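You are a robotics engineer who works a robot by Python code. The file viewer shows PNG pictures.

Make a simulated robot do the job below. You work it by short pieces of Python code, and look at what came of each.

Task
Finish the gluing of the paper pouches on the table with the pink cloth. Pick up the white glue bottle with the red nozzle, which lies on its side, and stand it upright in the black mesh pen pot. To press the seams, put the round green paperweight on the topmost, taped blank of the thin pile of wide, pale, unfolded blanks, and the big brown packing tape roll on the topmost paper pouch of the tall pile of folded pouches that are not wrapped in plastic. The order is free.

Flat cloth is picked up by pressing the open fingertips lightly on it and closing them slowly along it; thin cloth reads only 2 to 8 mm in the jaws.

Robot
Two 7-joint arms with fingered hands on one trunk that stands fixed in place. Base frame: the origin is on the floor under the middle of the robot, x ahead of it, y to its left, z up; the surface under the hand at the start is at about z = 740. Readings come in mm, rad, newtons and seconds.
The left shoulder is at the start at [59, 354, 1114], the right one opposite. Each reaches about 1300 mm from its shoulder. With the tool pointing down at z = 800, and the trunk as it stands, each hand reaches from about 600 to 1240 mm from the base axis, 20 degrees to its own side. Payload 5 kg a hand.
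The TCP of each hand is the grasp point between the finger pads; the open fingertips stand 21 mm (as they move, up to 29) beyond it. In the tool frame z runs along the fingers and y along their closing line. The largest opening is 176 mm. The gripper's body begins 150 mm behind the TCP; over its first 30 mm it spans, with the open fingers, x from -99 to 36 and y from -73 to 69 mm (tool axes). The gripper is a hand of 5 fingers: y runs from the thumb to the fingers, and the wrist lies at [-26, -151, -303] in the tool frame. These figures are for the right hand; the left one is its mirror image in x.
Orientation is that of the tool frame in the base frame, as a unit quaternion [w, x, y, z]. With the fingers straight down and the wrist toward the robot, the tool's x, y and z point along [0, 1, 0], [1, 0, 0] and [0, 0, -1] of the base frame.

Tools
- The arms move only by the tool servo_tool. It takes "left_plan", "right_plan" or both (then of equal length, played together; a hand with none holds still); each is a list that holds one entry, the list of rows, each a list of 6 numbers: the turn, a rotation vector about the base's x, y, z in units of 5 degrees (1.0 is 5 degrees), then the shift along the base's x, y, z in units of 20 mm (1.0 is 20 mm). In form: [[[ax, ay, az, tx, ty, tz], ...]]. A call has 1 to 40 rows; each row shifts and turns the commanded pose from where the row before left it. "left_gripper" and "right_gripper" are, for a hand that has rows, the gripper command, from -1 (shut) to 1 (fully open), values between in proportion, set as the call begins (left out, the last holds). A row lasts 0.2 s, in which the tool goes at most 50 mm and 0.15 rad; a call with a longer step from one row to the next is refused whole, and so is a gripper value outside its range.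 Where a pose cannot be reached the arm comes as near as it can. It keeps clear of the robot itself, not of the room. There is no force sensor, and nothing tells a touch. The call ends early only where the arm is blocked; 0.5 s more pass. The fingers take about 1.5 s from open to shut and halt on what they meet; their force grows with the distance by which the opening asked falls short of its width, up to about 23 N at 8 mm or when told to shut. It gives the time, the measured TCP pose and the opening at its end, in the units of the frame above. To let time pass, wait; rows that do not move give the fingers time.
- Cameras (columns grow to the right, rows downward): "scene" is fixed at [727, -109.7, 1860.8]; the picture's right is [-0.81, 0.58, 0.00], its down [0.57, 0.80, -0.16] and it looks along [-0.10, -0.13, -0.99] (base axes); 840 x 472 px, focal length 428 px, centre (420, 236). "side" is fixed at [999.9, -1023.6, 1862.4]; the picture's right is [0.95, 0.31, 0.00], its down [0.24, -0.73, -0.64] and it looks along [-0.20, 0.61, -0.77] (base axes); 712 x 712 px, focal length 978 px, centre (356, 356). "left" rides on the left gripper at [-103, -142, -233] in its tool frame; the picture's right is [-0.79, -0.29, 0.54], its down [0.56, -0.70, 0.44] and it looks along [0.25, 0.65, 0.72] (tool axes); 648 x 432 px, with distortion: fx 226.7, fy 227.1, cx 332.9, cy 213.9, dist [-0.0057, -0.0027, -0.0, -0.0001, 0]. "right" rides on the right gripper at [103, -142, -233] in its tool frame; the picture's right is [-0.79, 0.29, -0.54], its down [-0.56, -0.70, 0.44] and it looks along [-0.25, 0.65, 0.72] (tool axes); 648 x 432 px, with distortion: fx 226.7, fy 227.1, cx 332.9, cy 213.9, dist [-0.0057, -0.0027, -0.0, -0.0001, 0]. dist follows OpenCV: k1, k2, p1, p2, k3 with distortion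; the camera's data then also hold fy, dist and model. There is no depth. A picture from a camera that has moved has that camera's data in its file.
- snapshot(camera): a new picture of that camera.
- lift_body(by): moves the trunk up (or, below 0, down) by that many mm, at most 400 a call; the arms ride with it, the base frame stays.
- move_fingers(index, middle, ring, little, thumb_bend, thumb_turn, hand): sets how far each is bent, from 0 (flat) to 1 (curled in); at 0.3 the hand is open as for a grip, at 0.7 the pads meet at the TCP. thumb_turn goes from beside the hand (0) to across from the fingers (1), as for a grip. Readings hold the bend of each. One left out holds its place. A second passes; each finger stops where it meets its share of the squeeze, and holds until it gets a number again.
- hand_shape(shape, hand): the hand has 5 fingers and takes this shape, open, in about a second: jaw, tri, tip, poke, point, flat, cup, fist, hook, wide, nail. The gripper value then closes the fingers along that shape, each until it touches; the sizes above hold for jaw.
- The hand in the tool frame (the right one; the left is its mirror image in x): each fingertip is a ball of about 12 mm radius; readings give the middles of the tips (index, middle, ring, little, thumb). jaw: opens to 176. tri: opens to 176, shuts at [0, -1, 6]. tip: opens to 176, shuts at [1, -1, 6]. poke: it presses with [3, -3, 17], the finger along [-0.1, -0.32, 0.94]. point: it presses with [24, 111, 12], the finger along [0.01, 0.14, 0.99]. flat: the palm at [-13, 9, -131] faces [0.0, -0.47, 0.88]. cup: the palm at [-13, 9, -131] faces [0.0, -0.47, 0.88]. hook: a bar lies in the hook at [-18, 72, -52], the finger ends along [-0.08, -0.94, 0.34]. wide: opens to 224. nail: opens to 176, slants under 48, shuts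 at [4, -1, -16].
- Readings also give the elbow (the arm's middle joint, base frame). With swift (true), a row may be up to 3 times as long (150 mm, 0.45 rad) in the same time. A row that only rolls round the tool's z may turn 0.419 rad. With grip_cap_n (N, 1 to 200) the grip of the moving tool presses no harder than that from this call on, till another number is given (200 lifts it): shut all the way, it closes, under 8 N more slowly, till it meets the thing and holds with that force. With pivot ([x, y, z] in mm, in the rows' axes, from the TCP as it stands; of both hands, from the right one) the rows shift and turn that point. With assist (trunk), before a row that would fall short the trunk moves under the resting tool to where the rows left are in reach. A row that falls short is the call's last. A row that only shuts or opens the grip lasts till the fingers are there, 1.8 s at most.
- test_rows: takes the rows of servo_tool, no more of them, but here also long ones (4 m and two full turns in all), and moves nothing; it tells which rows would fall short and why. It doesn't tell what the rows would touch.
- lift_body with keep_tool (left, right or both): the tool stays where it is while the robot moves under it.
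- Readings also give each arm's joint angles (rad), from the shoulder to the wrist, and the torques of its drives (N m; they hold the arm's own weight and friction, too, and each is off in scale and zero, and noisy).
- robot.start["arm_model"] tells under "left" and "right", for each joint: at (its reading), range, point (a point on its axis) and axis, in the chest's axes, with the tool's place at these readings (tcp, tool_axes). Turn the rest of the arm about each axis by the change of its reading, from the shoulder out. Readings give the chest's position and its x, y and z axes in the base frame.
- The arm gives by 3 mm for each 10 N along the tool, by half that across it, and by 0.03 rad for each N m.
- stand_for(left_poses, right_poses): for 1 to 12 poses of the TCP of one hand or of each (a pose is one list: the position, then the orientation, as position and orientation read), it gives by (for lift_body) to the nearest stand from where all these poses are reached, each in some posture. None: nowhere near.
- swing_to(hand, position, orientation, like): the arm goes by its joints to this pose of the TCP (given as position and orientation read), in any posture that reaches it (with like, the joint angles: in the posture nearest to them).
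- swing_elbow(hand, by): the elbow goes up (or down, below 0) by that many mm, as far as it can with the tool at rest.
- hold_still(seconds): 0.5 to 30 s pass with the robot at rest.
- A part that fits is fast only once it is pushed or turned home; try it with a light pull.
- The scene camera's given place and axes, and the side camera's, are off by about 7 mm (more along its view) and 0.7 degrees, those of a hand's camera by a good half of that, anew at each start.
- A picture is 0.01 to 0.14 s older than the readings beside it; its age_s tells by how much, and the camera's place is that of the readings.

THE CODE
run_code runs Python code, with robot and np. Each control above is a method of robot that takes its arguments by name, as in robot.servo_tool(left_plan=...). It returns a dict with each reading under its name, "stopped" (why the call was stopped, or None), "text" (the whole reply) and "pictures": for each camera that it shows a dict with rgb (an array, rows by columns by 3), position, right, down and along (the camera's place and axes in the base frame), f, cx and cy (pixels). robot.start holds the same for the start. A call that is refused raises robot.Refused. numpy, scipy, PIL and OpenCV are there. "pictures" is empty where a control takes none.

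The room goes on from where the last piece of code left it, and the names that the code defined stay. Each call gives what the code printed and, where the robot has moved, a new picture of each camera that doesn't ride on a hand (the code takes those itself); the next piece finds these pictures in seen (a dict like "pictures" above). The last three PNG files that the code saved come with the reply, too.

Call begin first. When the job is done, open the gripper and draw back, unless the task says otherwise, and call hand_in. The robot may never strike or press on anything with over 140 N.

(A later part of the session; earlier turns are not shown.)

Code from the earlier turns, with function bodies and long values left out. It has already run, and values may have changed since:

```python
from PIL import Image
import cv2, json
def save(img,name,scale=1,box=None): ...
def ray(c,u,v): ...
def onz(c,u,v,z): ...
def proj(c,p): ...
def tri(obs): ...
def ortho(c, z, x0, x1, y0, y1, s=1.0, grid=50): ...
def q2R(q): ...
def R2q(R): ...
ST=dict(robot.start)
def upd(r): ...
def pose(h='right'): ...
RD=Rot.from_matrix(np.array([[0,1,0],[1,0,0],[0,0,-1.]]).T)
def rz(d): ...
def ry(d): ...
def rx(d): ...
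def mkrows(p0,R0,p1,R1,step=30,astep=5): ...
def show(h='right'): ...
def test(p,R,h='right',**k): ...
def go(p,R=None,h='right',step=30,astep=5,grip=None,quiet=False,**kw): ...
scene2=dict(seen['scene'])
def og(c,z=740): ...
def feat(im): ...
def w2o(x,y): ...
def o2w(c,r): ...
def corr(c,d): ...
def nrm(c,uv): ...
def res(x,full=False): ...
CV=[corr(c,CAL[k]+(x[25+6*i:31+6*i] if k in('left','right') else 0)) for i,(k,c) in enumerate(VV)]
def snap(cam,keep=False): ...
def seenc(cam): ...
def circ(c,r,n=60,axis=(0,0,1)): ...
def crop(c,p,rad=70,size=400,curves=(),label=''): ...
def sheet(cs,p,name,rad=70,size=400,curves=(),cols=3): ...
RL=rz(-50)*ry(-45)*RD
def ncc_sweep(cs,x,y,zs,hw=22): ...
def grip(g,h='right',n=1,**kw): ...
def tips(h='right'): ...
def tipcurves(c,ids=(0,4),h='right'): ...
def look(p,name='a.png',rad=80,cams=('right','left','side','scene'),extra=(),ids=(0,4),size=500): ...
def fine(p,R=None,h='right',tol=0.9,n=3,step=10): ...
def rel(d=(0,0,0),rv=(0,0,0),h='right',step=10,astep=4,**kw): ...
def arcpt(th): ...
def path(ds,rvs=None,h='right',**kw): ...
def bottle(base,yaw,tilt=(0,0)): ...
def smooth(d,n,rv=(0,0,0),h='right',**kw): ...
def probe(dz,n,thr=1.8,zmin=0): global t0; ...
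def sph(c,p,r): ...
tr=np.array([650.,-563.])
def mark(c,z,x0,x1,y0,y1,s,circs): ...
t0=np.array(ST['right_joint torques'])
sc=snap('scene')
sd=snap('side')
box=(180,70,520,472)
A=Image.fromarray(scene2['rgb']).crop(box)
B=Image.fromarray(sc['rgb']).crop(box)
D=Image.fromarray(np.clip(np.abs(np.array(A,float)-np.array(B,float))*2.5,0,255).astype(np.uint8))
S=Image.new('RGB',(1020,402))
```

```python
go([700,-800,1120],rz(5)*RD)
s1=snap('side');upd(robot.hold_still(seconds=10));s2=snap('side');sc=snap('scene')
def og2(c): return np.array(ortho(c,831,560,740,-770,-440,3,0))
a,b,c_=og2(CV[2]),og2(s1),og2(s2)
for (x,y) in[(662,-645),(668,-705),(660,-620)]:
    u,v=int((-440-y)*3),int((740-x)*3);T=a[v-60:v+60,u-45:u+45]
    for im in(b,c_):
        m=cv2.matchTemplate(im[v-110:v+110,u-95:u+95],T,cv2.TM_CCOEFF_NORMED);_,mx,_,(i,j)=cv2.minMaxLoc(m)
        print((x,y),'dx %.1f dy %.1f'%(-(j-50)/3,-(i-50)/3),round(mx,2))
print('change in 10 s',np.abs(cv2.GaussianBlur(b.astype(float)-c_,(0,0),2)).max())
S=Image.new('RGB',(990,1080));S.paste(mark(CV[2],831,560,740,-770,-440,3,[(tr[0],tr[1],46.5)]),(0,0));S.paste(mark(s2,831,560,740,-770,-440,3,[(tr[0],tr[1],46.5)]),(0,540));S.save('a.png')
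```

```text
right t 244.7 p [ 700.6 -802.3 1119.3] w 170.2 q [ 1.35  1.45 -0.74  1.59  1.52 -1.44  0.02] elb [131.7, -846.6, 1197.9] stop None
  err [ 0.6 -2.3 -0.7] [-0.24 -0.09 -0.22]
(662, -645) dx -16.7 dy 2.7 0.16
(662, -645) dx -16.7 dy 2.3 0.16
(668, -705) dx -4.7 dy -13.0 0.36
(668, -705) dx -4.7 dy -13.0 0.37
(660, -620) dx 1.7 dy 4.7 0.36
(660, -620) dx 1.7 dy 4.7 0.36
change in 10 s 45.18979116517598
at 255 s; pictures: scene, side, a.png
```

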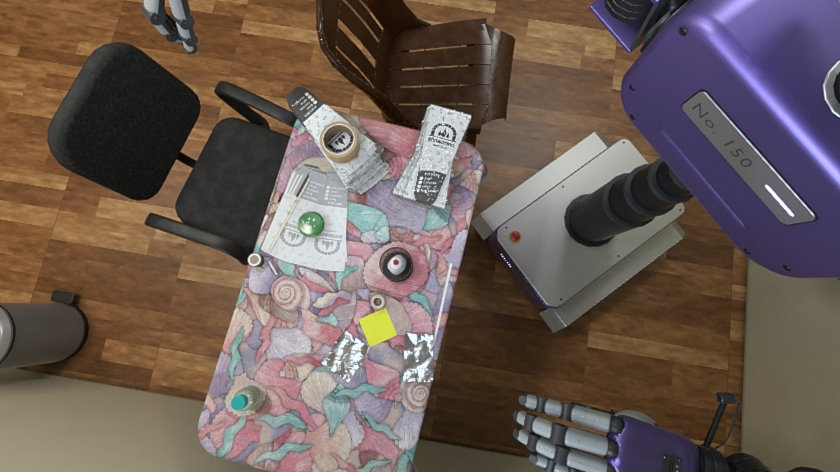

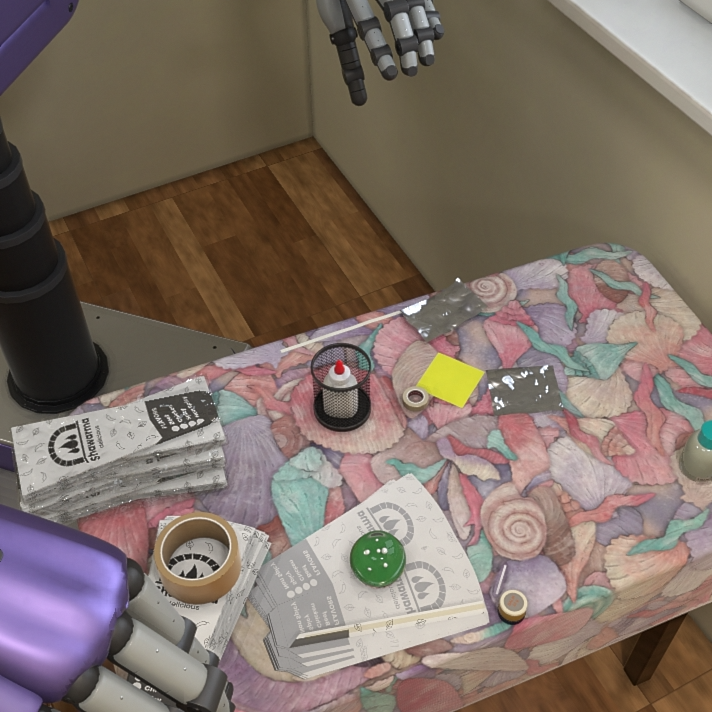

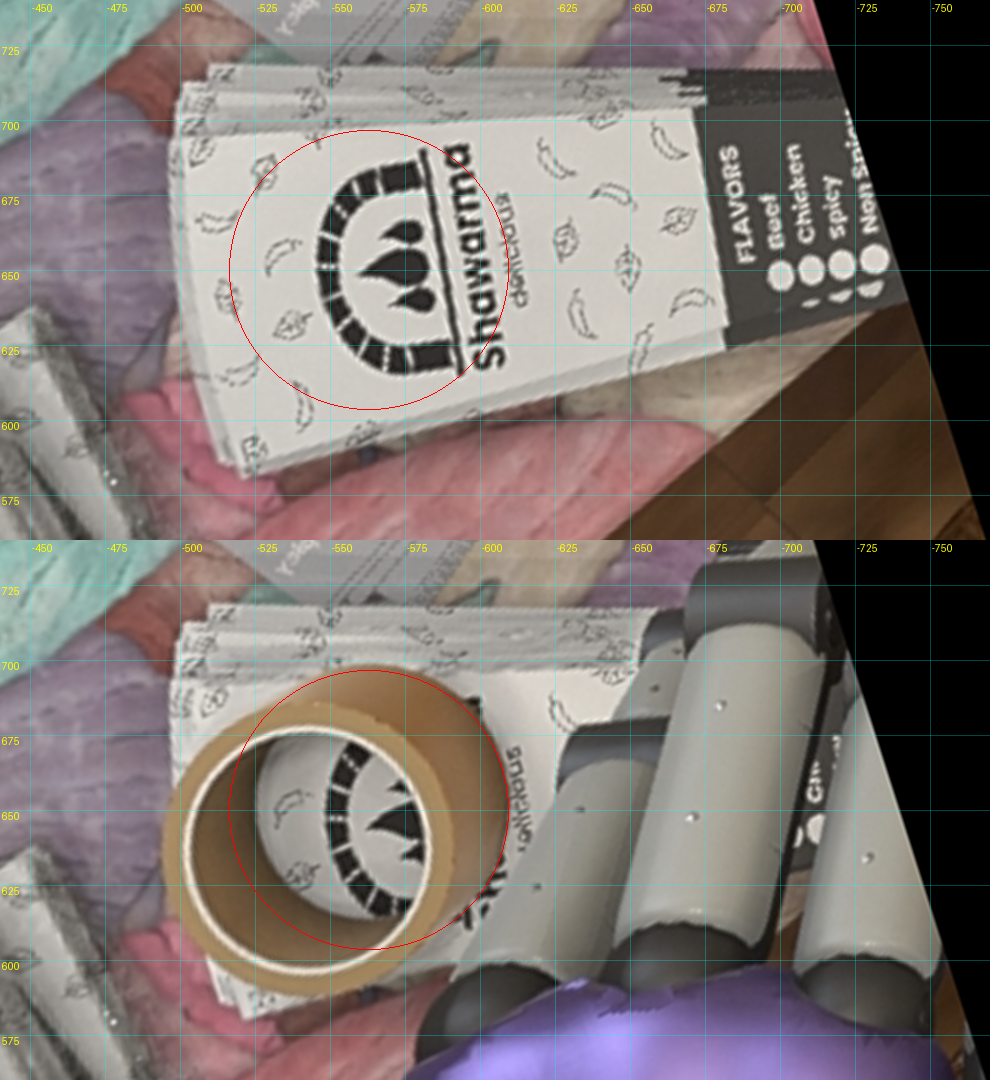

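```python
go([560,-860,1130],rz(-10)*RD)
upd(robot.hold_still(seconds=1))
s1=snap('side');k1=snap('scene');upd(robot.hold_still(seconds=20));s2=snap('side');k2=snap('scene')
a,b,c_=og2(CV[2]),og2(s1),og2(s2)
for (x,y) in[(662,-645),(668,-700)]:
    u,v=int((-440-y)*3),int((740-x)*3);T=a[v-60:v+60,u-45:u+45]
    for im in(b,c_):
        m=cv2.matchTemplate(im[v-110:v+110,u-95:u+95],T,cv2.TM_CCOEFF_NORMED);_,mx,_,(i,j)=cv2.minMaxLoc(m)
        print((x,y),'dx %.1f dy %.1f'%(-(j-50)/3,-(i-50)/3),round(mx,2))
d=np.abs(cv2.GaussianBlur(s1['rgb'].astype(float)-s2['rgb'],(0,0),1.5)).max(2);print('max change on table',d[330:,130:].max().round(1))
S=Image.new('RGB',(990,1080));S.paste(mark(s2,831,560,740,-770,-440,3,[]),(0,0));S.paste(mark(k2,831,560,740,-770,-440,3,[]),(0,540));S.save('a.png')
```

```text
right t 256.4 p [ 560.5 -857.8 1130.5] w 170.2 q [ 1.36  1.81 -0.83  1.79  1.62 -1.34  0.22] elb [-33.6, -844.0, 1246.9] stop None
  err [0.5 2.2 0.5] [ 0.53 -0.45 -0.07]
(662, -645) dx -5.3 dy -3.0 0.88
(662, -645) dx -5.3 dy -3.0 0.88
(668, -700) dx -6.3 dy -3.0 0.97
(668, -700) dx -6.3 dy -3.0 0.97
max change on table 1.6
at 277 s; pictures: scene, side, a.png
```

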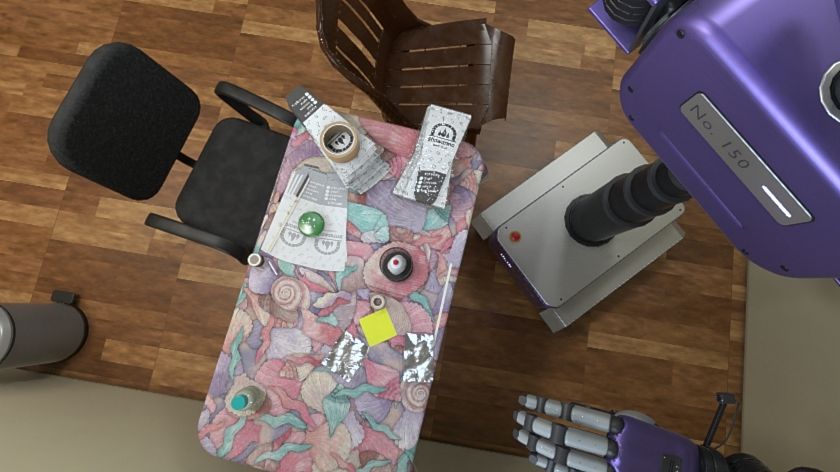

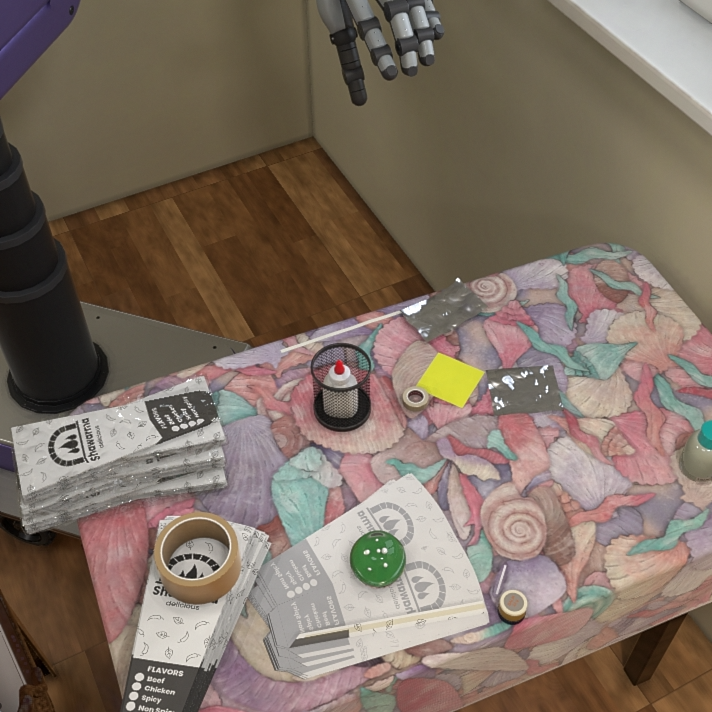

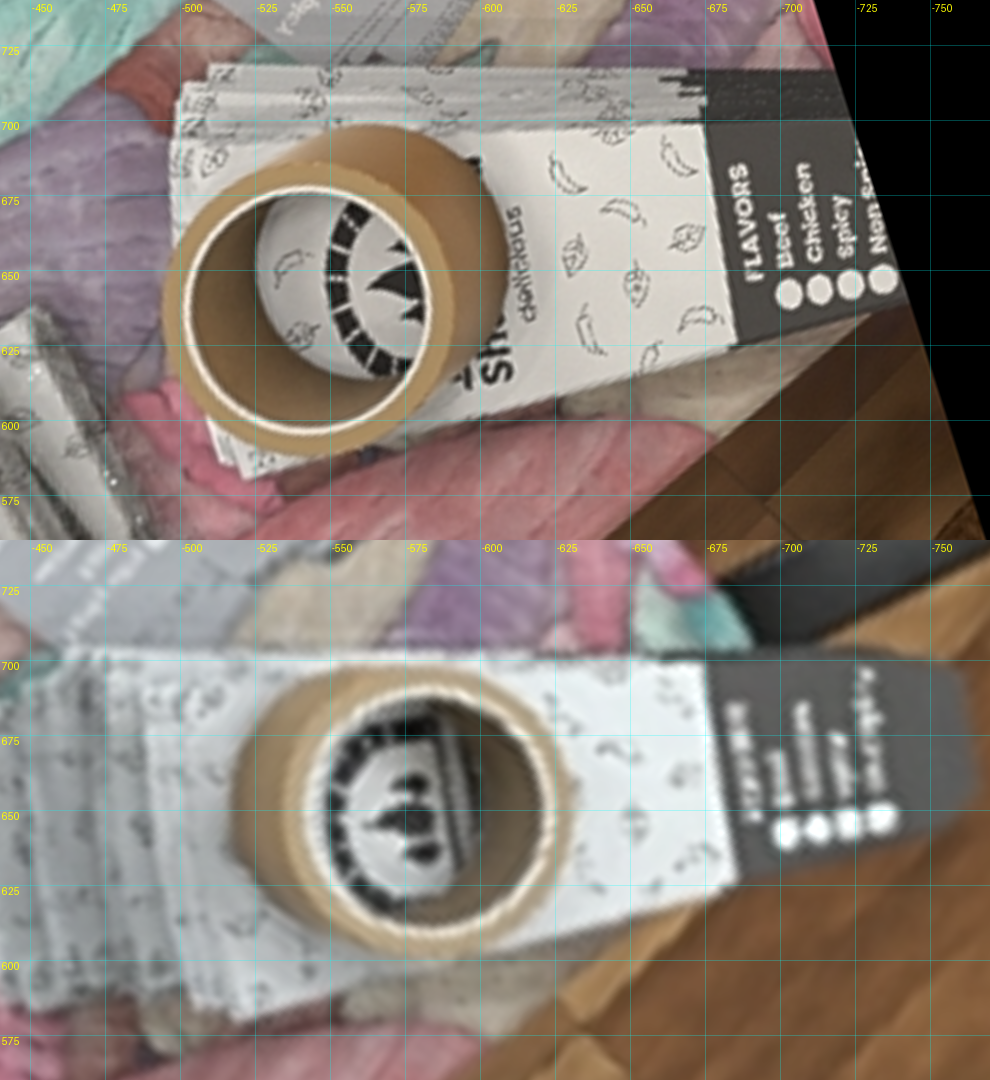

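Request:
hand_in()

```text
Handed in.
```

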